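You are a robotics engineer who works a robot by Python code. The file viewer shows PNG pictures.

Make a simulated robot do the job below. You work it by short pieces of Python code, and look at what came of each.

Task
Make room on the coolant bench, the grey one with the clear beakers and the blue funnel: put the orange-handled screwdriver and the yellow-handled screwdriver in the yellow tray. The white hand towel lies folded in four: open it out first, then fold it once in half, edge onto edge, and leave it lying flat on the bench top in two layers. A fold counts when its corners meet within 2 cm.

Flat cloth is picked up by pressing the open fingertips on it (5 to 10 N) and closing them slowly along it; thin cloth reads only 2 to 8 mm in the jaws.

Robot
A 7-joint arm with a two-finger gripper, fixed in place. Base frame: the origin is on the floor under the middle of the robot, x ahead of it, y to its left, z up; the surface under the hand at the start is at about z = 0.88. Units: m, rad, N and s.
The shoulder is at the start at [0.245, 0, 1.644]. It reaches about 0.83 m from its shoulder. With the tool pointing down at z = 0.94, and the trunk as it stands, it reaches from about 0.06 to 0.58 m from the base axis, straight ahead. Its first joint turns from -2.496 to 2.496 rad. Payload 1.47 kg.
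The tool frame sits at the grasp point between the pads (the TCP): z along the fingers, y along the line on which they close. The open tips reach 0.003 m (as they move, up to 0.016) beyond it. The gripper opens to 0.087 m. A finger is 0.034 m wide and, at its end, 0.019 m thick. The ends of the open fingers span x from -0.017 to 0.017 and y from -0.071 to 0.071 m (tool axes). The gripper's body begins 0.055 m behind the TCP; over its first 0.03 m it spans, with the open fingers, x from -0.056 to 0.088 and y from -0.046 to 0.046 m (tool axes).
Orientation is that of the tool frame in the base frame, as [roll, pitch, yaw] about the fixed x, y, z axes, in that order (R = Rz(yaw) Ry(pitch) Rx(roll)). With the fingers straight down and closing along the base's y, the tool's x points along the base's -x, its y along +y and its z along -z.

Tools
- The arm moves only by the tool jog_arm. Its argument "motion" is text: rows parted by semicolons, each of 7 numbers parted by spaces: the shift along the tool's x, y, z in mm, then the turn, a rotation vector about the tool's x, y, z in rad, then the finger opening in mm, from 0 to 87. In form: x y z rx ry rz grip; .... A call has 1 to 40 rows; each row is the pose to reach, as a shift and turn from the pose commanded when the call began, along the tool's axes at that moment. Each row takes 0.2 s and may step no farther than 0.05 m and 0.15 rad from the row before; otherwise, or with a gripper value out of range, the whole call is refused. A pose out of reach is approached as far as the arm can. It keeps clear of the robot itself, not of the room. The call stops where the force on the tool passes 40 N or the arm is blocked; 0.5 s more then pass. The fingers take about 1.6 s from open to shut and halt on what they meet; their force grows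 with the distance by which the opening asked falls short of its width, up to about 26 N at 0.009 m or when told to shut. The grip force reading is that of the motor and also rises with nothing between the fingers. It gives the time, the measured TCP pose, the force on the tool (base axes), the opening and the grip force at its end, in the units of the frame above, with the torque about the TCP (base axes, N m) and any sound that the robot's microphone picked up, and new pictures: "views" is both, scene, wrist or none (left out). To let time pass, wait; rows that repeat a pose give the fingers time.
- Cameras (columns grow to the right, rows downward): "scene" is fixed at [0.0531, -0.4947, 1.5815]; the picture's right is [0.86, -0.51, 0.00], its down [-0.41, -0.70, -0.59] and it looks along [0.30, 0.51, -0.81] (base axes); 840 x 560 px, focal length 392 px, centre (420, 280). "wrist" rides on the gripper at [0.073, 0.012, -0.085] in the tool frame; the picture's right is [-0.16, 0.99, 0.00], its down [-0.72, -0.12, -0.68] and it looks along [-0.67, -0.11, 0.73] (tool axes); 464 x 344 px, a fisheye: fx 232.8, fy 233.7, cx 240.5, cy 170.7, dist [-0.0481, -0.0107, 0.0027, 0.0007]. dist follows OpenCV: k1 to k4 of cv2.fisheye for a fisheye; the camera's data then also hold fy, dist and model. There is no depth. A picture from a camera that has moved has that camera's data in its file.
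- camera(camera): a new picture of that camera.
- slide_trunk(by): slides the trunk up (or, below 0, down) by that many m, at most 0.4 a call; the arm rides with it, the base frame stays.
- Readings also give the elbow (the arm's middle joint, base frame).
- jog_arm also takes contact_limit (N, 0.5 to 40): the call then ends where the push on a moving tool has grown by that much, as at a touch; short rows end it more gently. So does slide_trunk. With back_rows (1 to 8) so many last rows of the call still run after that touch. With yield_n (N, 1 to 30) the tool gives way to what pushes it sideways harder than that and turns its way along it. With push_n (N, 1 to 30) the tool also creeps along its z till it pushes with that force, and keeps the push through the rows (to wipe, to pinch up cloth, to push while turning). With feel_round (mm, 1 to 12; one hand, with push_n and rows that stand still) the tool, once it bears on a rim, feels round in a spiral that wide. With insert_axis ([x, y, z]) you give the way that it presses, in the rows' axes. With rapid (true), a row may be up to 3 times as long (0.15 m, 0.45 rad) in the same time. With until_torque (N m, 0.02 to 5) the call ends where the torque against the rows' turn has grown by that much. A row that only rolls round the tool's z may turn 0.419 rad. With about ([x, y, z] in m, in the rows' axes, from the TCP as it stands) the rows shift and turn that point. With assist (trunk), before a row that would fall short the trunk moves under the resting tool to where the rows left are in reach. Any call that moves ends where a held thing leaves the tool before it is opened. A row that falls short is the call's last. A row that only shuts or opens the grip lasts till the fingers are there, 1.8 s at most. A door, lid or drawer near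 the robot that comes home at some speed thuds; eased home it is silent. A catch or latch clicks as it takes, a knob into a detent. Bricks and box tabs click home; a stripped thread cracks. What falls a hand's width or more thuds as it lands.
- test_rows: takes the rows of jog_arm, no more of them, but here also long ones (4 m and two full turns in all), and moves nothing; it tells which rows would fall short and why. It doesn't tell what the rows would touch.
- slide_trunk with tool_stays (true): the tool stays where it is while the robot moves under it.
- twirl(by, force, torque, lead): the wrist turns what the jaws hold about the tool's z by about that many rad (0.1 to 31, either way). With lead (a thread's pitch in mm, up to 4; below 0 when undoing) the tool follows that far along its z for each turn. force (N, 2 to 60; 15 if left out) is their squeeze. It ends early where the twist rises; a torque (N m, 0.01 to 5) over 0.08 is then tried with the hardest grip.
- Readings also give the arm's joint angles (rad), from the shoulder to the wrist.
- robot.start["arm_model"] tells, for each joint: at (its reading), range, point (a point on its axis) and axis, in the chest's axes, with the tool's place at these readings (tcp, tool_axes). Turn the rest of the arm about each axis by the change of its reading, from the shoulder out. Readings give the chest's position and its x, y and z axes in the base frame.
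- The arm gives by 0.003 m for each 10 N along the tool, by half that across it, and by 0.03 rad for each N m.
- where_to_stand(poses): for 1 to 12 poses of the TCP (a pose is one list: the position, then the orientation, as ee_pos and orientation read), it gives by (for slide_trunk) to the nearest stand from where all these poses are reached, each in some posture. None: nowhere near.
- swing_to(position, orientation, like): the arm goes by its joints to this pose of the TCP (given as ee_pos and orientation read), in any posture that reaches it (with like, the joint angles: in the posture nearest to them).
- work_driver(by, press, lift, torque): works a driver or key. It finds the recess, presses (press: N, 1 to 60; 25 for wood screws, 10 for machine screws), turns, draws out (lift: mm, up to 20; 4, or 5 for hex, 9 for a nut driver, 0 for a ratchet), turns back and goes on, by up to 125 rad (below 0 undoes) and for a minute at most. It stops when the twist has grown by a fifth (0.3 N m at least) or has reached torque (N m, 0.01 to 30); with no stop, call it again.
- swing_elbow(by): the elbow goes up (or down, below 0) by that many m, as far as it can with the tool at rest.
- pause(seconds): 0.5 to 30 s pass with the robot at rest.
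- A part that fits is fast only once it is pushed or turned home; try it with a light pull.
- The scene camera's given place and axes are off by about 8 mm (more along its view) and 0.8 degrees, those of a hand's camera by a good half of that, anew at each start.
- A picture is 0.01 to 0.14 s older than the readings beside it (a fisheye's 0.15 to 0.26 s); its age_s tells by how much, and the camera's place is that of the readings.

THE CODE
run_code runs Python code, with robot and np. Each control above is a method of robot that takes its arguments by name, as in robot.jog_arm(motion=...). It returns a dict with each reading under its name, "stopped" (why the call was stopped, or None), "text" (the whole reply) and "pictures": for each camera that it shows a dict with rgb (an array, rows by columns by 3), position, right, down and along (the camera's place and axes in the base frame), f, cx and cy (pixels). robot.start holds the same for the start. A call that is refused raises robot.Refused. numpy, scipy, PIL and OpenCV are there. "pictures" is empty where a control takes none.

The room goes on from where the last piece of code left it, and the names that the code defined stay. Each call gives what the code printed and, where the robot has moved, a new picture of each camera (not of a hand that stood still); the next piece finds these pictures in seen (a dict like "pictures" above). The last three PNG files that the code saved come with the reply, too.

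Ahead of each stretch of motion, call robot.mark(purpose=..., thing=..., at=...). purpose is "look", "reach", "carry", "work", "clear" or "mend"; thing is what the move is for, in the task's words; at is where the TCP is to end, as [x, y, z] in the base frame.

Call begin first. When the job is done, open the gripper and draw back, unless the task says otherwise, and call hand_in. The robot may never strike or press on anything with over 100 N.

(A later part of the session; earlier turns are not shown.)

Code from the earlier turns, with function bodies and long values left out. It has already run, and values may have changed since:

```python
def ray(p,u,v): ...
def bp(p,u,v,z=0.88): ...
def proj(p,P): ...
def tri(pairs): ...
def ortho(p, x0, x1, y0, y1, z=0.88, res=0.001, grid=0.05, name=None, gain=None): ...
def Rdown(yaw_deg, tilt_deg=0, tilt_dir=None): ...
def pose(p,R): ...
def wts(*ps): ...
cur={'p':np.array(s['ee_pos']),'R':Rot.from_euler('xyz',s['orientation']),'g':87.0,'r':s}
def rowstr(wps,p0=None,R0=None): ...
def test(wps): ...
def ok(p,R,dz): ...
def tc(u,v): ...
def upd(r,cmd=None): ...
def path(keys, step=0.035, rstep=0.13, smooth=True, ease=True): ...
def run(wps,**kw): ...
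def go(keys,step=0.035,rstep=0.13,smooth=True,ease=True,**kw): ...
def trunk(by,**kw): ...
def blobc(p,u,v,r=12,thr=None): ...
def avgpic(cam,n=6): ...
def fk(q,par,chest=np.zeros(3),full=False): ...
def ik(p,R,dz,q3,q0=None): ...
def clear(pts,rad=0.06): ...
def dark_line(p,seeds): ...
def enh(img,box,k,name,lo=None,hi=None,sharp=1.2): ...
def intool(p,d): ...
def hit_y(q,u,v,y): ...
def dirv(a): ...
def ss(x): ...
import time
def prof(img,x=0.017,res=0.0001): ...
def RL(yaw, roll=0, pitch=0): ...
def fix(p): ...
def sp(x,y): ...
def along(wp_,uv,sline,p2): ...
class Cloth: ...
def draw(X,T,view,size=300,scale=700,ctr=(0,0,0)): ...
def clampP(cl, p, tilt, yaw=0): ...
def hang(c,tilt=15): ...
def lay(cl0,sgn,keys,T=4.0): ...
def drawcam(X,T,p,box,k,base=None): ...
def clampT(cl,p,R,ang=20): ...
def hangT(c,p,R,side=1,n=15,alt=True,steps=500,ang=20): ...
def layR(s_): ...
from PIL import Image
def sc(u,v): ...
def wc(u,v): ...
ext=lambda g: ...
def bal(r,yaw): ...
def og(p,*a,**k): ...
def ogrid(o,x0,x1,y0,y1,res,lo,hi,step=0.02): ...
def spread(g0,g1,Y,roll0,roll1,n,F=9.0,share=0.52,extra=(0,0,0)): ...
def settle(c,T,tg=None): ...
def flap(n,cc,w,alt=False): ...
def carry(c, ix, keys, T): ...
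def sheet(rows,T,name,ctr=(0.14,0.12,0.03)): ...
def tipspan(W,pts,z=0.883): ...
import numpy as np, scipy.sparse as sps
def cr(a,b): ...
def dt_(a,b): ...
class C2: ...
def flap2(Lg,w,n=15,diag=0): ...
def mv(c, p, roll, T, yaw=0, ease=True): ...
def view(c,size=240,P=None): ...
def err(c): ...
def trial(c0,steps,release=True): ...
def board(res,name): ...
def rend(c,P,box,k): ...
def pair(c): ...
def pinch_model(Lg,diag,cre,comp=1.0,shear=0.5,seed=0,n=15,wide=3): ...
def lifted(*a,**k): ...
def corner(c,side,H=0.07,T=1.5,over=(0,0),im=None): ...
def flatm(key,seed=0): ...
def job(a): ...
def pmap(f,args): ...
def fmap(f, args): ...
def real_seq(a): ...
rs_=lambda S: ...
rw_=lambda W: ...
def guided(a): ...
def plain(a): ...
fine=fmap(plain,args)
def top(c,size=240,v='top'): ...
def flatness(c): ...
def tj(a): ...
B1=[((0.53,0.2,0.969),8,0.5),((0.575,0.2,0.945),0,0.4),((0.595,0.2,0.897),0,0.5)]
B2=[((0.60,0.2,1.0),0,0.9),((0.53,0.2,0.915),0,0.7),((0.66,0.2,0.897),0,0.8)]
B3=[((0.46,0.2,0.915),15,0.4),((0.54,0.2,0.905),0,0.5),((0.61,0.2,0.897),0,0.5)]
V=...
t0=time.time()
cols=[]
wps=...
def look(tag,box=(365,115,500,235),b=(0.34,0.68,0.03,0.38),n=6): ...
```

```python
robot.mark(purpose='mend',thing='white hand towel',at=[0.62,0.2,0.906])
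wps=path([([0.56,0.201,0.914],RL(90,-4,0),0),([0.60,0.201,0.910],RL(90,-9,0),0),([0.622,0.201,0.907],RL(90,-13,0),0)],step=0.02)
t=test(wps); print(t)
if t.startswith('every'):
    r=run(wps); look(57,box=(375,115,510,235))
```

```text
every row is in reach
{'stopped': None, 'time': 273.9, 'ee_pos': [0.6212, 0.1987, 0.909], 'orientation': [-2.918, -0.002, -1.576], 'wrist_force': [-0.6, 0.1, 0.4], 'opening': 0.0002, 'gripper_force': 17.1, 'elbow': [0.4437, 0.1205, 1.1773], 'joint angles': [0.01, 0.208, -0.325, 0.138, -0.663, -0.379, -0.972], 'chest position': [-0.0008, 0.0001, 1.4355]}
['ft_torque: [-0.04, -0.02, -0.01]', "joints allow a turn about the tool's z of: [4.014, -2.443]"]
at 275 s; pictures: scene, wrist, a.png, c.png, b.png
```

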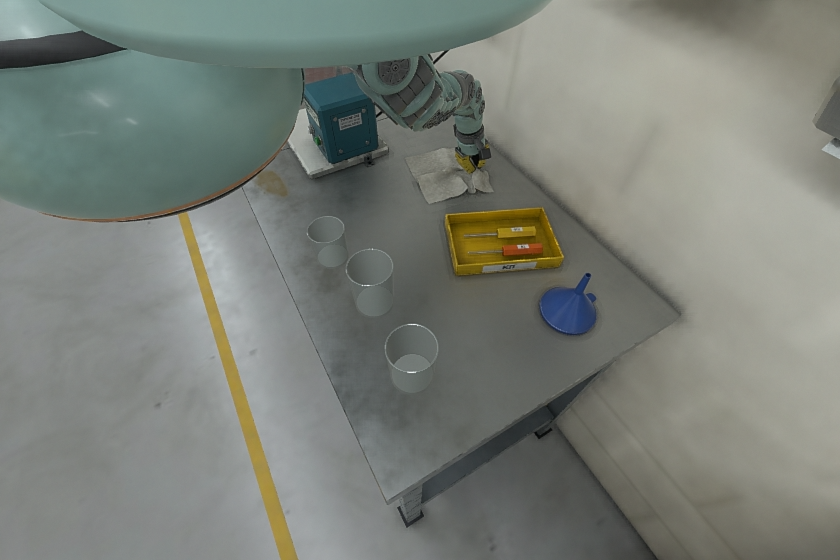

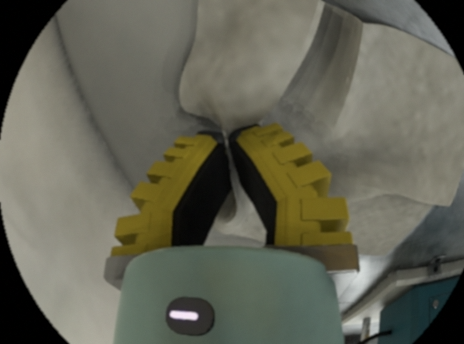

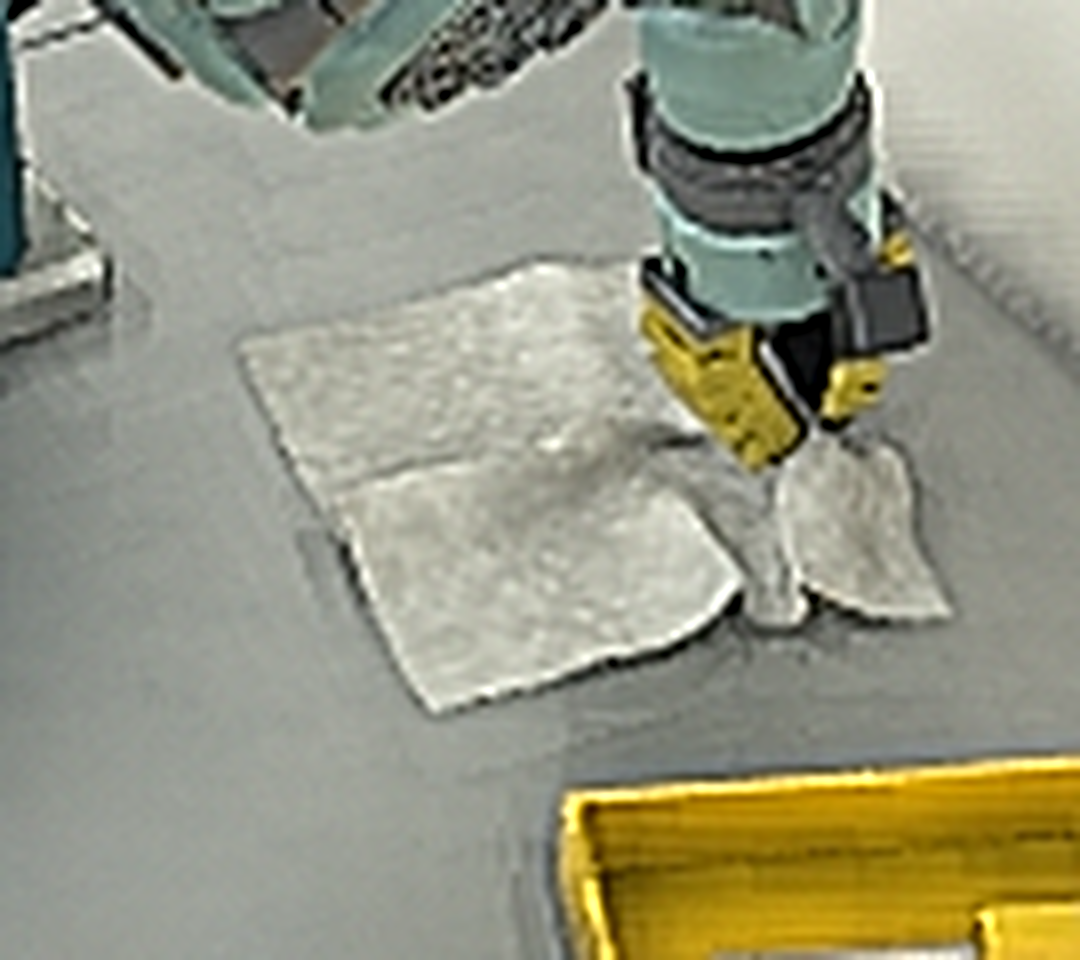

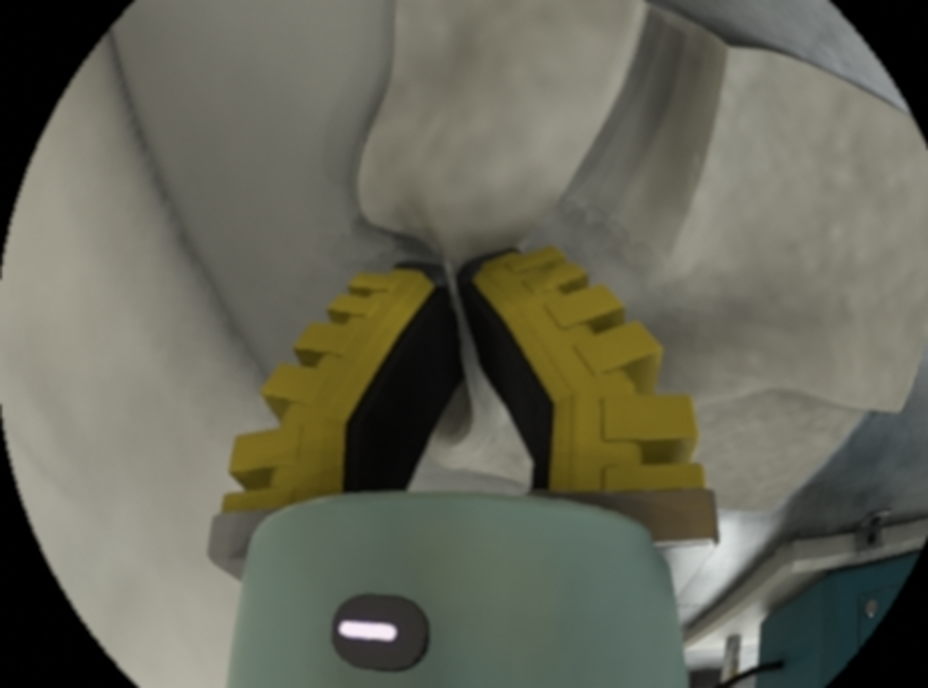

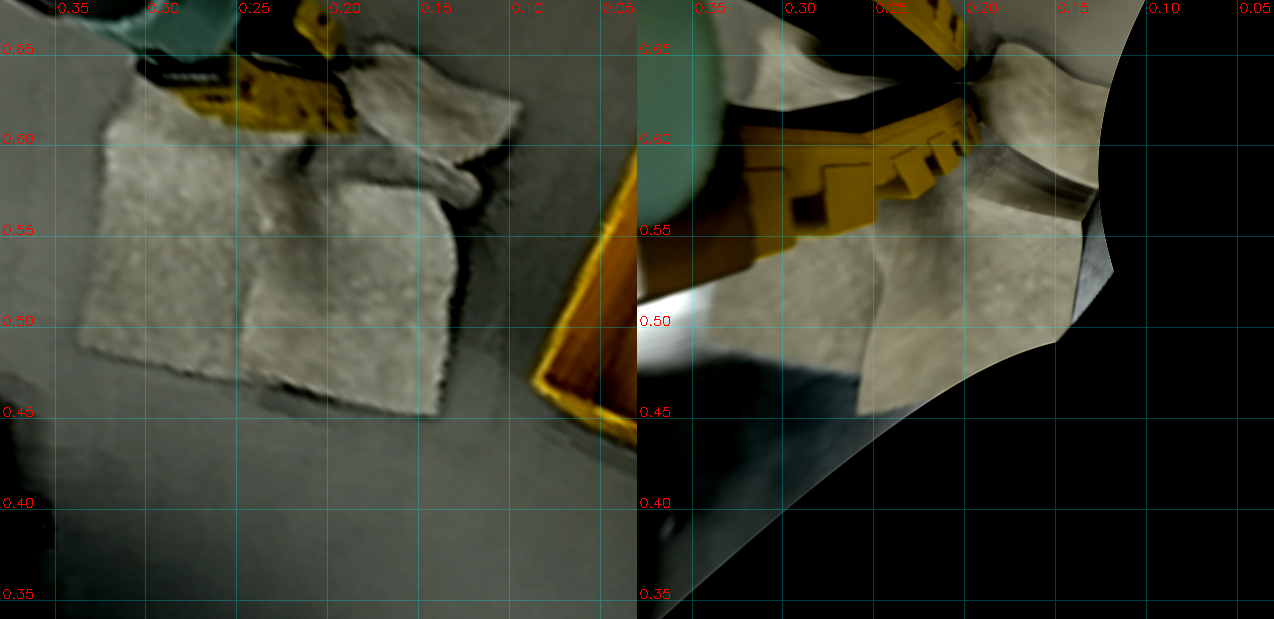

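```python
def flat2(n,Lg,diag,cre,comp,seed=0,mu=0.33,muc=0.7):
    c=C2(n=n,Lg=Lg,diag=diag,cre=cre,th=0.002,comp=comp,dt=4e-4,mu=mu,muc=muc); rs=np.random.RandomState(seed)
    c.x=c.x+[0.40,0.082,0]; c.x[:,2]+=rs.rand(c.N)*0.0005; c.run(0.15); return c
def drag(c,p1,T,H=0.0):
    p0=c.x[c.P[0]].copy(); p1=np.array(p1,float)
    c.run(T,lambda f:(p0+(p1-p0)*(f*f*(3-2*f))+[0,0,H*np.sin(np.pi*min(f,1))])[None])
def corner2(c,side,H,im):
    n=c.n; k=int(round(0.022/c.h)); j=k if side==0 else n-1-k
    c.P=np.array([(n-1-k)*n+j]); tg=lambda z:np.r_[c.x[k*n+j][:2],z]
    p0=c.x[c.P[0]].copy(); t=tg(0)
    drag(c,np.r_[p0[:2]*0.5+t[:2]*0.5,H],0.7,0.02); im.append(top(c,150))
    drag(c,tg(0.035),0.7,0.015); drag(c,tg(0.015),0.3)
    c.P=np.array([],int); c.run(0.3); im.append(top(c,150))
def p1job(a):
    key,H=a; c=flat2(*key); im=[]
    corner2(c,0,H,im); corner2(c,1,H,im)
    return err(c),im
ms=[(19,0.009,2,1.5,0.4),(19,0.011,2,1.3,0.4),(19,0.010,0,1.5,0.3),(19,0.010,1,1.5,0.3)]
t0=time.time(); cols=[]
for sg in (1,-1):
    out=fmap(p1job,[((n,Lg,d,sg*cr_,cp),H) for H in (0.06,0.10) for n,Lg,d,cr_,cp in ms])
    print(sg,[o[0].tolist() for o in out]); cols.append(np.vstack([np.hstack(o[1]) for o in out]))
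Image.fromarray(np.hstack(cols)).save('a.png'); print(time.time()-t0)
```

```text
1 [[0, 11, 34, -70, 29], [108, -56, 69, -39, 15], [93, -54, 48, -35, 16], [76, -10, 46, -7, 15], [75, 18, 48, -19, 27], [76, -6, 41, -9, 29], [79, 2, 40, -5, 24], [49, -2, 58, -10, 10]]
-1 [[62, -26, 43, -29, 24], [174, -43, 20, -12, 33], [76, -55, 24, -24, 19], [74, -46, 53, -36, 13], [0, 30, 48, -18, 19], [69, -15, 51, -11, 15], [65, -7, 40, -16, 26], [77, -16, 52, -11, 15]]
48.0012788772583
at 275 s; pictures: a.png
```

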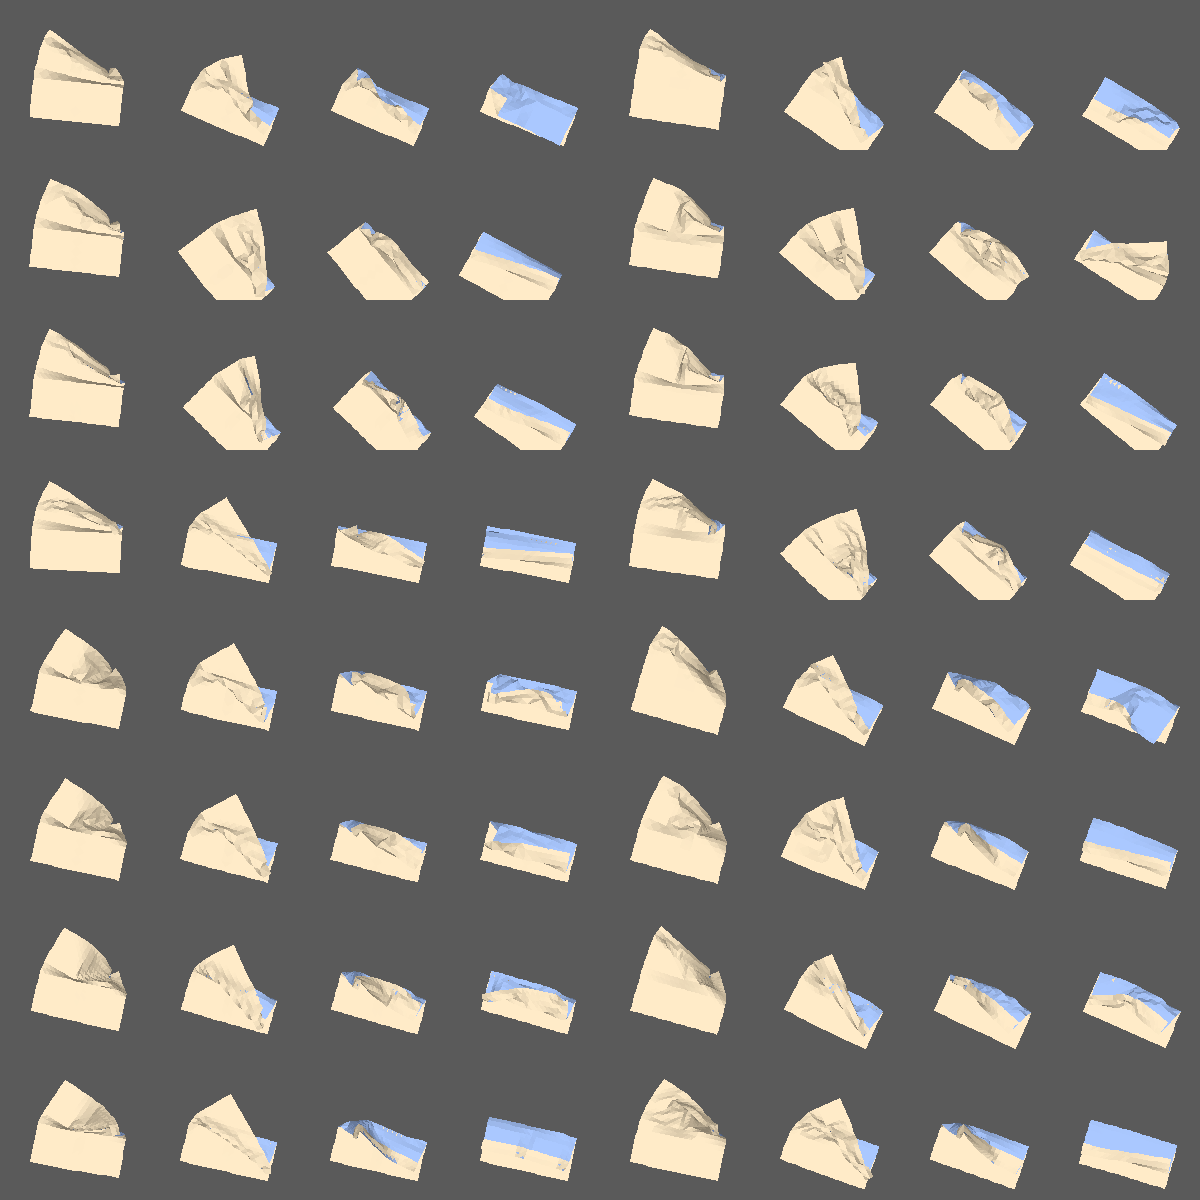

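```python
def corner3(c,side,H,im,ks=((1,3),(3,1)),rot=90,out=0.0):
    n=c.n; J=lambda k:k if side==0 else n-1-k; sg=1 if side==0 else -1
    c.P=np.array([(n-1-a)*n+J(b) for a,b in ks]); Q=np.array([a*n+J(b) for a,b in ks])
    ctr=lambda:c.x[c.P].mean(0)
    def seg(pf,T,Hh,frac):
        p0=ctr().copy(); loc=c.x[c.P]-p0; p1=np.array(pf,float)
        if len(ks)>1:
            d0=loc[1]-loc[0]; d1=c.x[Q[1]]-c.x[Q[0]]
            da=np.arctan2(d1[1],d1[0])-np.arctan2(d0[1],d0[0]); da=(da+np.pi)%(2*np.pi)-np.pi
        else: da=0
        def fn(f):
            s=f*f*(3-2*f); a=da*frac*s; R=np.array([[np.cos(a),-np.sin(a),0],[np.sin(a),np.cos(a),0],[0,0,1-s]])
            return p0+(p1-p0)*s+[0,0,Hh*np.sin(np.pi*min(f,1))]+loc@R.T
        c.run(T,fn)
    tg=lambda z,o=0:np.r_[c.x[Q].mean(0)[:2]+o*np.array([-1,-0.3*sg]),z]
    p0=ctr().copy(); t=tg(0)
    seg(np.r_[p0[:2]*0.5+t[:2]*0.5,H],0.7,0.02,0.5)
    seg(tg(0.05,out),0.7,0.015,1); im.append(top(c,150)); seg(tg(0.015,out*0.3),0.4,0,1)
    c.P=np.array([],int); c.run(0.35); im.append(top(c,150))
def p1job(a):
    key,H,ks=a; c=flat2(*key); im=[]
    corner3(c,0,H,im,ks,out=0.015); corner3(c,1,H,im,ks,out=0.015)
    return err(c),im
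t0=time.time(); cols=[]
for sg in (1,-1):
    out=fmap(p1job,[((n,Lg,d,sg*cr_,cp),0.10,ks) for ks in (((1,3),(3,1)),((0,0),)) for n,Lg,d,cr_,cp in ms])
    print(sg,[o[0].tolist() for o in out]); cols.append(np.vstack([np.hstack(o[1]) for o in out]))
Image.fromarray(np.hstack(cols)).save('a.png'); print(time.time()-t0)
```

```text
1 [[55, 59, 7, -58, 26], [-21, 40, 21, -26, 20], [-40, 38, 2, 14, 16], [15, 6, 44, -36, 17], [39, -2, -26, 8, 34], [23, -11, -35, 8, 33], [24, 12, -33, 7, 32], [-25, 17, -20, 14, 10]]
-1 [[69, 64, 18, -60, 34], [60, 54, 24, -31, 27], [4, 53, -7, 1, 19], [0, 3, 2, 2, 4], [17, -3, -25, 0, 26], [12, 27, -4, -4, 20], [19, 26, -26, 1, 16], [3, -5, -1, 0, 9]]
54.88795518875122
at 275 s; pictures: a.png
```

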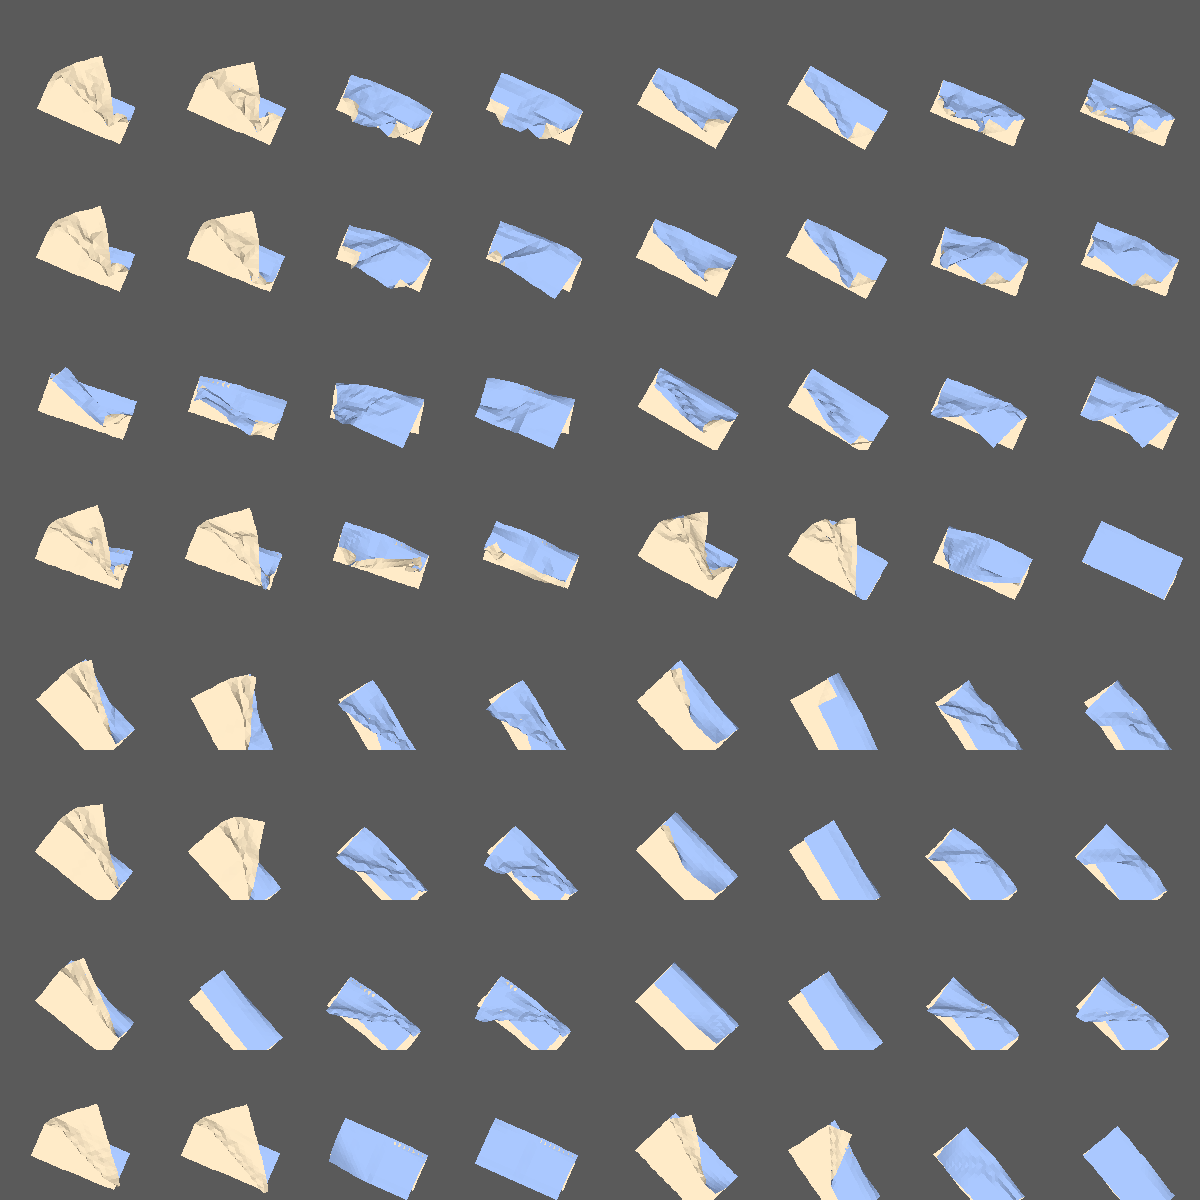

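```python
def creasejob(a):
    key,H,dirn=a; c=flat2(*key,muc=0.55); n=c.n; m=n//2
    c.x[:,0]+= (0.10 if dirn<0 else -0.12)
    c.P=np.array([m*n+m-1,m*n+m,m*n+m+1]); im=[]
    def seg(d,T):
        x0=c.x[c.P].copy(); c.run(T,lambda f:x0+np.array(d)*(f*f*(3-2*f))); im.append(top(c,150))
    seg([0,0,H*0.8],0.5); seg([dirn*0.11,0,H*0.2],0.7); seg([dirn*0.09,0,-H*0.3],0.6); seg([dirn*0.06,0,-H*0.7+0.01],0.5)
    c.P=np.array([],int); c.run(0.3); im.append(top(c,150))
    return err(c),im[1:]
t0=time.time(); cols=[]
for dirn in (-1,1):
    out=fmap(creasejob,[(k,H,dirn) for H in (0.04,0.08) for k in ms])
    print(dirn,[o[0].tolist() for o in out]); cols.append(np.vstack([np.hstack(o[1]) for o in out]))
Image.fromarray(np.hstack(cols)).save('a.png'); print(time.time()-t0)
```

```text
-1 [[155, 36, 155, -36, 25], [87, 25, 131, -22, 23], [152, 47, 155, -29, 31], [153, 27, 153, -45, 28], [74, 26, 76, -20, 26], [78, 12, 83, -1, 17], [79, 6, 93, -37, 21], [93, 38, 79, -6, 22]]
1 [[159, -6, 158, 11, 12], [131, -18, 126, 33, 25], [131, -20, 126, 33, 19], [124, -32, 131, 20, 19], [70, -9, 78, 17, 29], [48, 7, 44, 5, 31], [93, -13, 78, 12, 20], [78, -12, 96, 4, 23]]
33.73420548439026
at 275 s; pictures: a.png
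```

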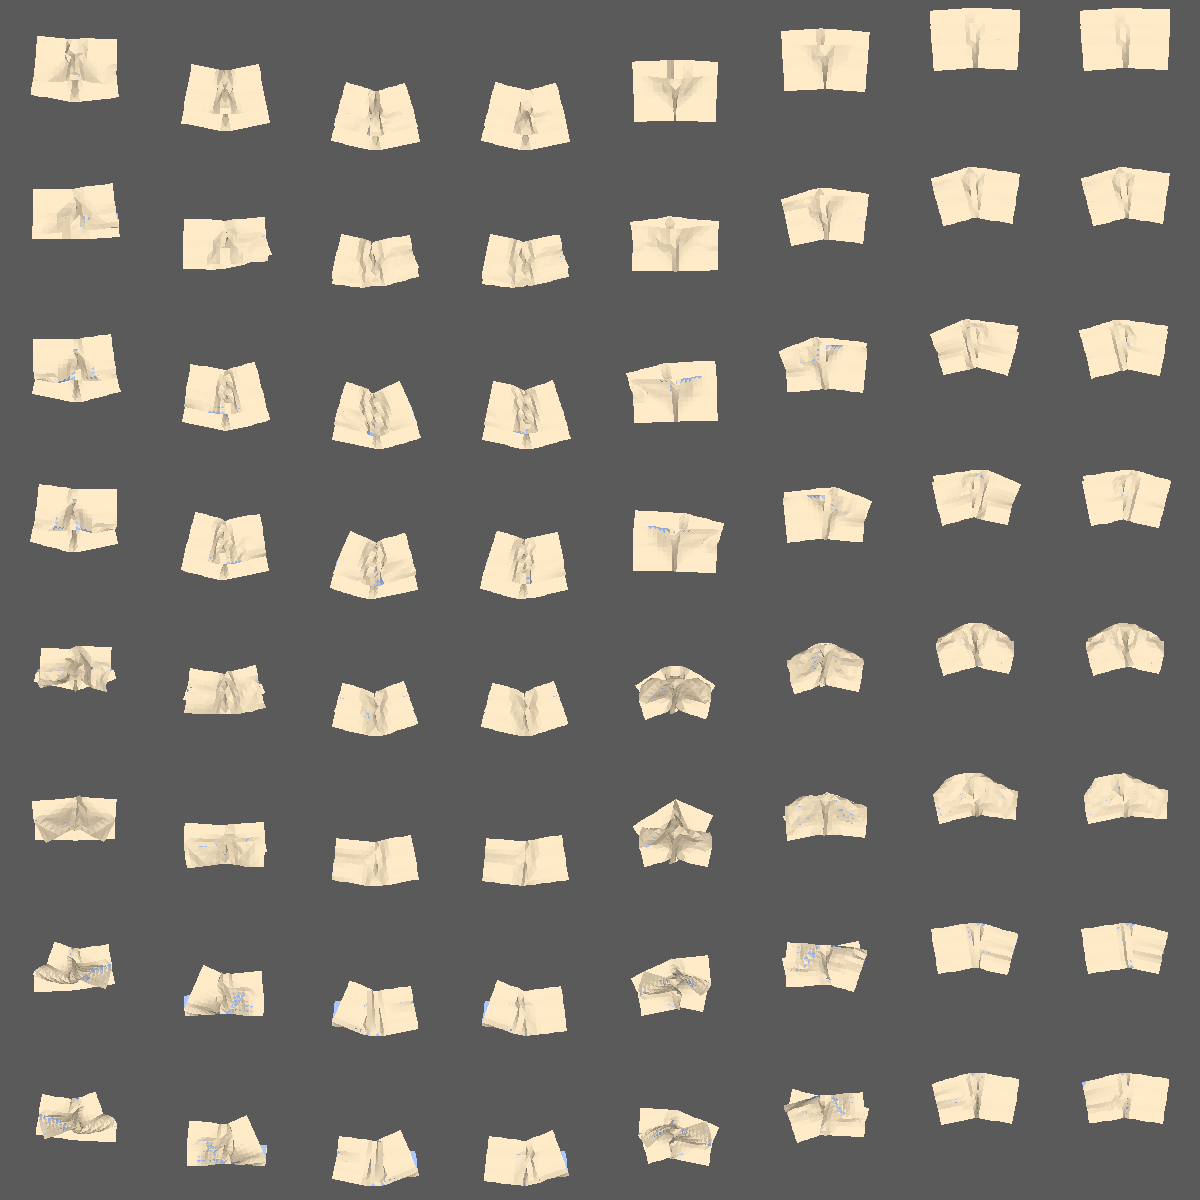

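```python
robot.mark(purpose='clear',thing='white hand towel',at=[0.56,0.2,0.99])
p0=cur['p'].copy(); R0=cur['R']
wps=[(p0,R0,36)]
r=run(wps)
wps=path([(p0+[-0.008,0,0.035],RL(90,-12,0),36),([0.56,0.20,0.99],RL(88,-5,-10),36)],step=0.03)
t=test(wps); print(t)
r=run(wps); look(58,box=(385,115,520,235),b=(0.40,0.72,0.03,0.38))
```

```text
{'stopped': None, 'time': 275.5, 'ee_pos': [0.6214, 0.1986, 0.9091], 'orientation': [-2.918, -0.002, -1.576], 'wrist_force': [0.4, -0.4, 0.2], 'opening': 0.0376, 'gripper_force': 4.4, 'elbow': [0.4437, 0.1205, 1.1773], 'joint angles': [0.012, 0.208, -0.325, 0.14, -0.663, -0.379, -0.974], 'chest position': [-0.0008, 0.0001, 1.4355]}
['mean force: [-0.21, 0.33, -0.08]', 'ft_torque: [-0.01, -0.01, -0.03]', "joints allow a turn about the tool's z of: [4.014, -2.443]"]
every row is in reach
{'stopped': None, 'time': 277.2, 'ee_pos': [0.5598, 0.1999, 0.992], 'orientation': [-3.052, -0.179, -1.63], 'wrist_force': [0.5, 0.2, -0.1], 'opening': 0.0376, 'gripper_force': 4.3, 'elbow': [0.3909, 0.1706, 1.203], 'joint angles': [-0.209, 0.157, -0.415, 0.305, -0.942, -0.6, -1.093], 'chest position': [-0.0008, 0.0001, 1.4355]}
['ft_torque: [0.01, 0.02, 0.0]', "joints allow a turn about the tool's z of: [4.014, -1.92]"]
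at 277 s; pictures: scene, wrist, a.png, c.png, b.png
```

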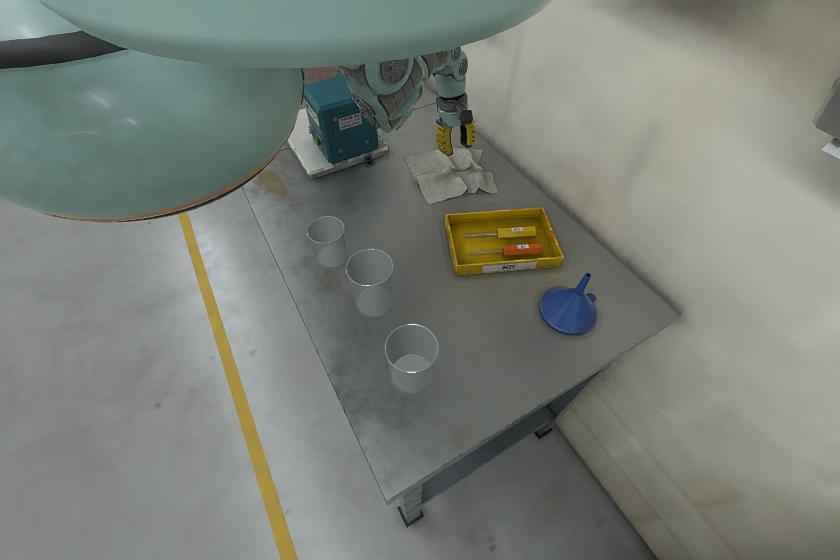

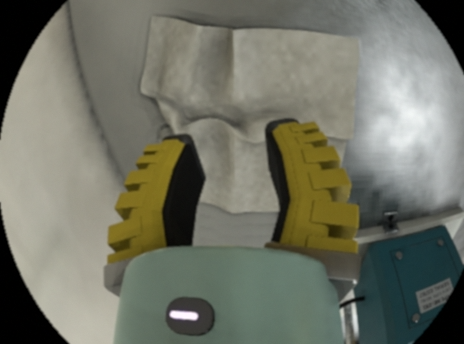

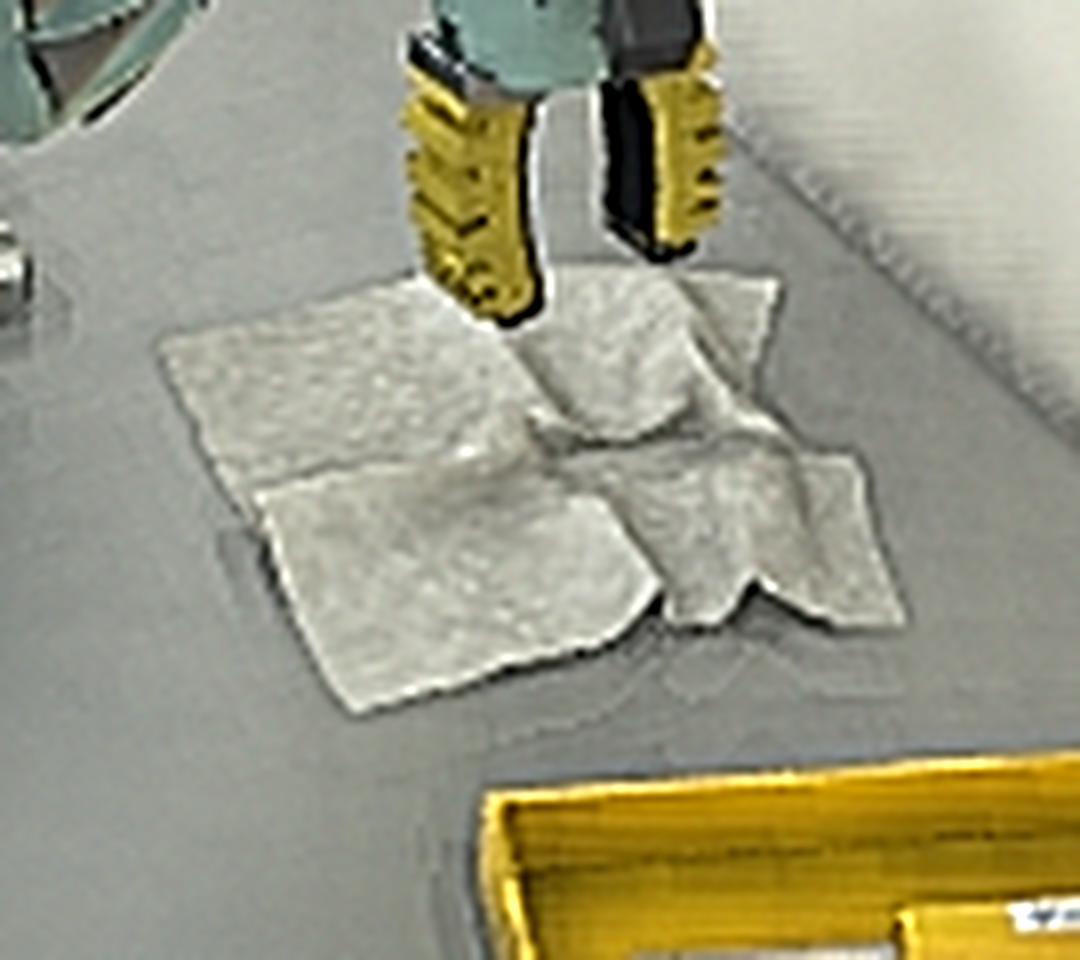

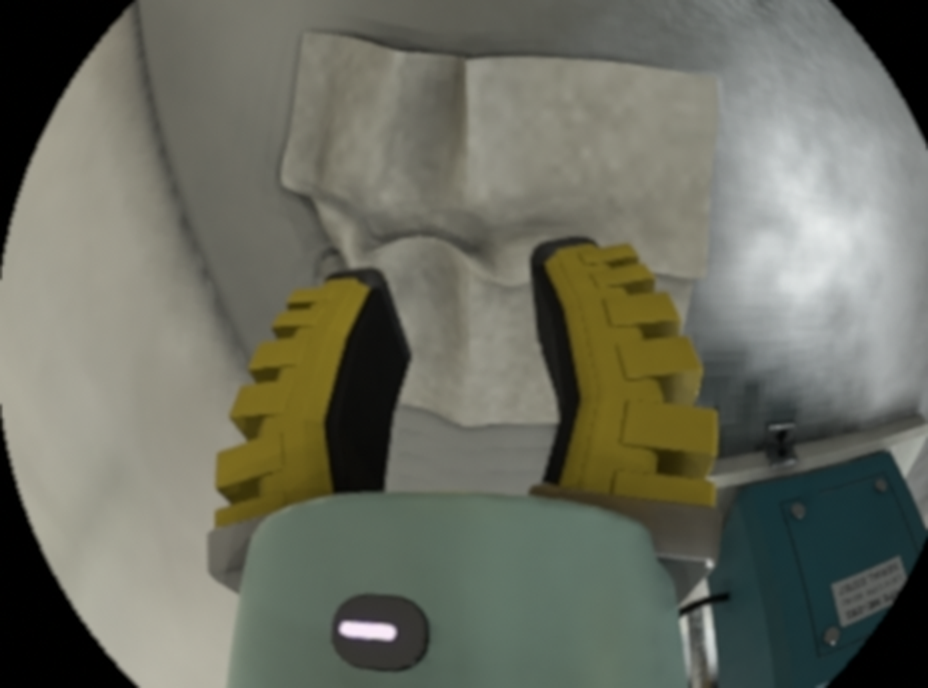

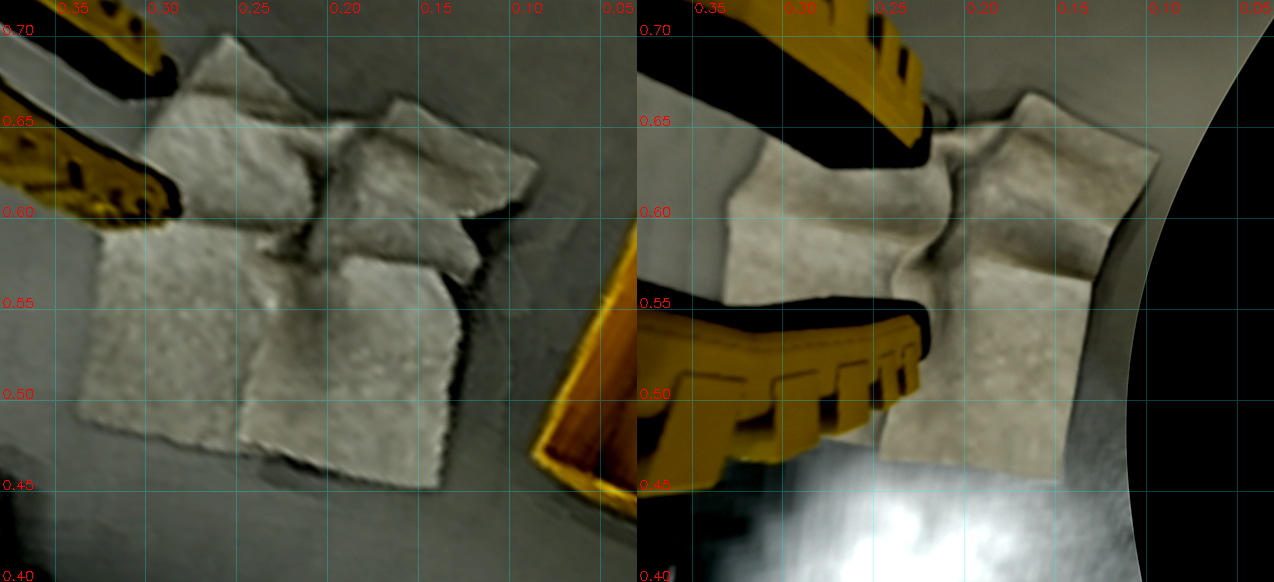

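```python
src3='''
import numpy as np, scipy.sparse as sps
from scipy.spatial import cKDTree
from scipy.spatial.transform import Rotation as Rot
def cx(a,b):
    o=np.empty_like(a)
    o[0]=a[1]*b[2]-a[2]*b[1];o[1]=a[2]*b[0]-a[0]*b[2];o[2]=a[0]*b[1]-a[1]*b[0];return o
def dd(a,b): return np.einsum('ij,ij->j',a,b)
class C3:
    def __init__(s,n=17,L=0.238,Lg=0.011,mu=0.33,muc=0.55,diag=2,dt=5e-4,th=0.002,damp=2.0,cre=0.0,shear=0.5,comp=0.4,seed=0,org=(0.40,0.082)):
        s.n=n;s.comp=comp;s.dt=dt;s.mu=mu;s.muc=muc;s.th=th;s.damp=damp;h=L/(n-1);s.h=h
        g=np.linspace(0,L,n);U,V=np.meshgrid(g,g,indexing='ij');s.uv=np.c_[U.ravel(),V.ravel()]
        I=lambda i,j:i*n+j;T=[]
        for i in range(n-1):
            for j in range(n-1):
                d={0:0,1:1,2:(i+j)%2}[diag]
                T+=[(I(i,j),I(i+1,j),I(i,j+1)),(I(i+1,j),I(i+1,j+1),I(i,j+1))] if d else [(I(i,j),I(i+1,j),I(i+1,j+1)),(I(i,j),I(i+1,j+1),I(i,j+1))]
        s.T=np.array(T);N=n*n;s.N=N;he={}
        for t in T:
            for k in range(3): he[(t[k],t[(k+1)%3])]=t[(k+2)%3]
        E=sorted({tuple(sorted(e)) for e in he});s.E=np.array(E);s.e0=s.E[:,0].copy();s.e1=s.E[:,1].copy()
        s.l0=np.linalg.norm(s.uv[s.e0]-s.uv[s.e1],axis=1)
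        D=sps.csr_matrix((np.tile([1.,-1],len(E)),(np.repeat(np.arange(len(E)),2),s.E.ravel())),shape=(len(E),N))
        s.Dt=sps.block_diag([D.T]*3).tocsr();s.D3=sps.block_diag([D]*3).tocsr()
        s.k=np.where(s.l0>1.2*h,shear,1.0)*0.22/dt;s.lp=s.l0.copy()
        H=np.array([(a,b,he[(a,b)],he[(b,a)]) for a,b in E if (a,b) in he and (b,a) in he]);s.Hf=H.T.ravel().copy();s.nh=len(H)
        le=np.linalg.norm(s.uv[H[:,0]]-s.uv[H[:,1]],axis=1);s.kb=9.81*Lg**3*le**2/h**4*dt
        s.th0=np.zeros(len(H));mid=L/2;ua,ub=s.uv[H[:,0]],s.uv[H[:,1]]
        c1=(abs(ua[:,0]-mid)<1e-6)&(abs(ub[:,0]-mid)<1e-6);c2=(abs(ua[:,1]-mid)<1e-6)&(abs(ub[:,1]-mid)<1e-6)
        s.th0[c1]=cre;s.th0[c2&(ua[:,0]+ub[:,0]<L)]=cre;s.th0[c2&(ua[:,0]+ub[:,0]>L)]=-cre
        S=sps.csr_matrix((np.ones(4*len(H)),(s.Hf,np.arange(4*len(H)))),shape=(N,4*len(H)));s.S=sps.block_diag([S]*3).tocsr()
        s.X=np.ascontiguousarray(np.c_[s.uv+org,np.random.RandomState(seed).rand(N)*0.0005].T);s.V=np.zeros((3,N));s.P=np.array([],int);s.i=0;s.ang=np.zeros(len(H))
        s.far=np.linalg.norm(s.uv[:,None]-s.uv[s.T].mean(1)[None],axis=2)>1.15*h
    @property
    def x(s): return s.X.T
    def bend(s):
        G=s.X.take(s.Hf,1).reshape(3,4,-1);a=G[:,0];e=G[:,1]-a;p=G[:,2]-a;q=G[:,3]-a
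        n1=cx(e,p);n2=cx(q,e);l2=dd(e,e);l=np.sqrt(l2)
        th=np.arctan2(dd(n1,q)*-l,dd(n1,n2))
        th+=2*np.pi*np.round((s.ang-th)/(2*np.pi));w=(th-s.ang)/(3*s.dt);s.ang=th
        M=s.kb*(th-s.th0+0.004*w)*l
        F=np.empty((3,4,s.nh));F[:,2]=n1*(M/dd(n1,n1));F[:,3]=n2*(M/dd(n2,n2))
        F[:,1]=-(F[:,2]*dd(p,e)+F[:,3]*dd(q,e))/l2;F[:,0]=-F[:,1]-F[:,2]-F[:,3]
        s.fb=(s.S@F.ravel()).reshape(3,-1);s.fb[2]-=9.81*s.dt
    def near(s,i,t):
        X=s.X;a=X.take(t[0],1);u=X.take(t[1],1)-a;v=X.take(t[2],1)-a;p=X.take(i,1)-a
        uu,uv,vv,pu,pv=dd(u,u),dd(u,v),dd(v,v),dd(p,u),dd(p,v);D=uu*vv-uv*uv
        B=np.empty((3,len(i)));B[1]=(vv*pu-uv*pv)/D;B[2]=(uu*pv-uv*pu)/D;B[0]=1-B[1]-B[2];np.maximum(B,0,B);B/=B.sum(0)
        return p-u*B[1]-v*B[2],B
    def broad(s):
        x=s.X.T;c=x[s.T].mean(1)
        d=cKDTree(x).sparse_distance_matrix(cKDTree(c),0.75*s.h+0.004,output_type='ndarray')
        i,j=d['i'],d['j'];k=s.far[i,j];i,j=i[k],j[k]
        r,_=s.near(i,s.T[j].T);k=dd(r,r)<(s.th+0.004)**2
        s.ci,s.ct=i[k],np.ascontiguousarray(s.T[j[k]].T)
    def narrow(s):
        s.act=None
        if len(s.ci):
            r,B=s.near(s.ci,s.ct);dist=np.sqrt(dd(r,r))+1e-9;k=dist<s.th+0.0008
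            if k.any():
                i=s.ci[k];s.act=(np.r_[i,s.ct[:,k].ravel()],np.vstack([np.ones(k.sum()),-B[:,k]]),r[:,k]/dist[k],0.5/np.bincount(i,minlength=s.N)[i])
                s.ix3=(s.act[0]+s.N*np.arange(3)[:,None]).ravel()
    def step(s,tgt=None):
        dt=s.dt;X=s.X
        if s.i%3==0: s.bend()
        if s.i%24==0: s.broad()
        if s.i%4==0: s.narrow()
        s.i+=1
        d=(s.D3@X.ravel()).reshape(3,-1);l=np.sqrt(dd(d,d));e=l-s.l0
        f=s.k*(e+0.5*(l-s.lp))*np.where(e>0,1,s.comp)/l;s.lp=l
        V=s.V*(1-s.damp*dt)+s.fb-(s.Dt@(d*f).ravel()).reshape(3,-1)
        if s.act is not None:
            ix,W,nn,w=s.act
            r=np.einsum('ijk,jk->ik',X.take(ix,1).reshape(3,4,-1),W);rv=np.einsum('ijk,jk->ik',V.take(ix,1).reshape(3,4,-1),W)
            pen=s.th-dd(r,nn);vn=dd(rv,nn);jn=np.maximum(0.1*pen/dt-0.3*vn,0)*w*(pen>0)
            vt=rv-nn*vn;st=np.sqrt(dd(vt,vt))+1e-9
            J=nn*jn-vt*(np.minimum(s.muc*jn,0.5*st*w)/st)
            V+=np.bincount(s.ix3,(J[:,None]*W).ravel(),3*s.N).reshape(3,-1)
        jn=np.maximum(-X[2]/dt-V[2],0);V[2]+=jn
        V[:2]*=np.maximum(1-s.mu*jn/(np.sqrt(V[0]*V[0]+V[1]*V[1])+1e-12),0)
        if len(s.P): V[:,s.P]=(tgt.T-X[:,s.P])/dt
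        s.V=V;s.X=X+dt*V
    def run(s,T,fn=None):
        n=int(T/s.dt)
        for k in range(n): s.step(fn((k+1)/n) if fn else None)
'''
exec(src3)
def flap3(Lg,w,ang,n=17,diag=2):
    c=C3(n=n,Lg=Lg,diag=diag,damp=4,org=(0,0))
    nrm=np.array([np.cos(np.radians(ang)),np.sin(np.radians(ang))])
    s=c.uv@nrm; r=0.007; s0=w+np.pi*r/2
    d=np.maximum(s0-s,0); a=np.minimum(d/r,np.pi)
    sn=np.where(d>0,s0-r*np.sin(a)+np.maximum(d-np.pi*r,0),s); z=r*(1-np.cos(a))
    c.X=np.ascontiguousarray(np.c_[c.uv+np.outer(sn-s,nrm),z].T); c.lp=np.linalg.norm(c.x[c.e0]-c.x[c.e1],axis=1); c.bend(); c.run(0.6); return c
t0=time.time()
for Lg in (0.009,0.011,0.013,0.016):
    o=[]
    for w,ang in ((0.038,22),(0.077,22),(0.033,45),(0.055,45)):
        c=flap3(Lg,w,ang); o.append((w,round(float(c.x[:,2].max()),3),np.round(c.x[0,:2],3).tolist()))
    print(Lg,o,round(time.time()-t0,1))
```

```text
0.009 [(0.038, 0.003, [0.059, 0.059]), (0.077, 0.022, [0.134, 0.063]), (0.033, 0.003, [0.059, 0.059]), (0.055, 0.021, [0.068, 0.068])] 0.7
0.011 [(0.038, 0.0, [0.0, -0.0]), (0.077, 0.022, [0.122, 0.074]), (0.033, 0.0, [-0.0, -0.0]), (0.055, 0.02, [0.074, 0.074])] 1.3
0.013 [(0.038, 0.0, [0.0, -0.0]), (0.077, 0.01, [0.089, 0.087]), (0.033, 0.0, [-0.0, -0.0]), (0.055, 0.011, [0.086, 0.086])] 1.9
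0.016 [(0.038, 0.0, [0.0, -0.0]), (0.077, 0.0, [0.0, -0.0]), (0.033, 0.0, [-0.0, -0.0]), (0.055, 0.0, [0.0, 0.0])] 2.5
at 277 s; pictures: none, as the robot has not moved
```

```python
src4='''
def model(seed,sign=1):
    r=np.random.RandomState(seed)
    c=C3(Lg=r.uniform(0.0105,0.014),diag=[2,0,2,1][seed%4],cre=sign*r.uniform(1.0,2.0),comp=r.uniform(0.12,0.5),muc=r.uniform(0.45,0.8),mu=r.uniform(0.28,0.38),seed=seed)
    c.run(0.05); return c
def frame(c,side):
    n=c.n;N=c.x[0,:2].copy();L=c.x[n-1,:2].copy();o,t=(N,L) if side==0 else (L,N)
    ey=(t-o)/np.linalg.norm(t-o);ex=np.array([ey[1],-ey[0]])*(1 if side==0 else -1);return o,ex,ey
def node(c,side,a,b): n=c.n;return (n-1-a)*n+(b if side==0 else n-1-b)
def grab(c,side):
    ix=np.array([node(c,side,*k) for k in ((1,2),(2,1),(1,1),(2,2))]);x0=c.x[ix].copy()
    w=x0[0]-x0[1];a=np.arctan2(w[1],w[0])+(-np.pi/2 if side==0 else np.pi/2)   # direction of the lip's side
    sg=1 if side==0 else -1;hw=c.h/2**.5
    loc=np.array([[0,sg*hw,0],[0,-sg*hw,0],[0.003,0,-0.010],[-0.003,0,-0.010]])
    p=x0[:2].mean(0);p[2]=max(p[2],0.02);c.P=ix;c.hp=p;c.ha=a;c.hr=0.;c.loc=loc
    x1=p+Rot.from_euler('z',a).apply(loc);c.run(0.25,lambda f:x0+(x1-x0)*f)
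def seg(c,p1,a1,r1,T):
    n=int(T/c.dt);f=np.arange(1,n+1)/n;f=f*f*(3-2*f)*0.6+0.4*f
    R=Rot.from_euler('yz',np.c_[-(c.hr+(r1-c.hr)*f),c.ha+(a1-c.ha)*f]).as_matrix()
    X=c.hp+np.outer(f,p1-c.hp);X=X[:,None]+np.einsum('kij,nj->kni',R,c.loc)
    for k in range(n): c.step(X[k])
    c.hp,c.ha,c.hr=p1,a1,r1
def phase(c,side,q,snap=None,release=True):
    # q: W1 xyz, W2 xyz, W3 xy z, yaw share at W1
    grab(c,side);sg=1 if side==0 else -1
    for k,(w,fr,ro,T) in enumerate(((q[0:3],q[9],0.1,0.6),(q[3:6],1,0.4,0.6),(q[6:9],1,0.6,0.45))):
        o,ex,ey=frame(c,side);d=ex+ey;af=np.arctan2(d[1],d[0]);da=(af-c.ha+np.pi-sg*1.2)%(2*np.pi)-np.pi+sg*1.2
        seg(c,np.r_[o+ex*w[0]+ey*w[1],max(w[2],0.016)],c.ha+da*np.clip(fr,0,1),ro,T)
        if snap: snap(c)
    if release:
        c.P=np.array([],int);c.run(0.35)
        if snap: snap(c)
def errs(c):
    out=[]
    for side in (0,1):
        o,ex,ey=frame(c,side);d=c.x[node(c,side,0,0),:2]-o;out+=[d@ex,d@ey]
    return np.array(out)
'''
exec(src4)
def top(c,size=240,v='top',ctr=(0.48,0.19,0.05)): return draw(c.x,c.T,v,size=size,scale=size/0.38,ctr=ctr)
def j1(a):
    seed,q=a; c=model(seed); im=[]; phase(c,0,q,lambda c:im.append(top(c,125))); return np.round(errs(c)*1000).astype(int),im
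Q=[[0.12,0.022,0.10, 0.07,0.022,0.055, 0.022,0.022,0.02, 0.5],
   [0.09,0.03,0.13, 0.04,0.022,0.07, 0.022,0.022,0.02, 0.5],
   [0.10,0.07,0.10, 0.02,0.05,0.06, 0.022,0.022,0.02, 0.5]]
t0=time.time(); cols=[]
for q in Q:
    out=fmap(j1,[(s,q) for s in range(8)]); print([o[0].tolist() for o in out]); cols.append(np.vstack([np.hstack(o[1]) for o in out]))
Image.fromarray(np.hstack(cols)).save('a.png'); print(time.time()-t0)
```

```text
[[87, 6, 194, 108], [33, 25, 153, 17], [19, 24, 156, 28], [32, -26, 203, 99], [76, 28, 201, 100], [-1, 20, 145, 41], [61, -15, 198, 102], [39, -7, 195, 97]]
[[7, 1, 189, 95], [52, -11, 189, 96], [42, 36, 193, 111], [7, -9, 193, 104], [34, 44, 185, 106], [45, 18, 187, 92], [62, 24, 193, 97], [50, 17, 193, 110]]
[[0, 6, 107, 27], [-3, 35, 164, 47], [3, 21, 82, -5], [-20, 27, 93, 2], [-13, 1, 67, 16], [4, 27, 100, -4], [-1, 15, 35, -11], [-1, 7, 121, 31]]
11.28046441078186
at 277 s; pictures: a.png
```

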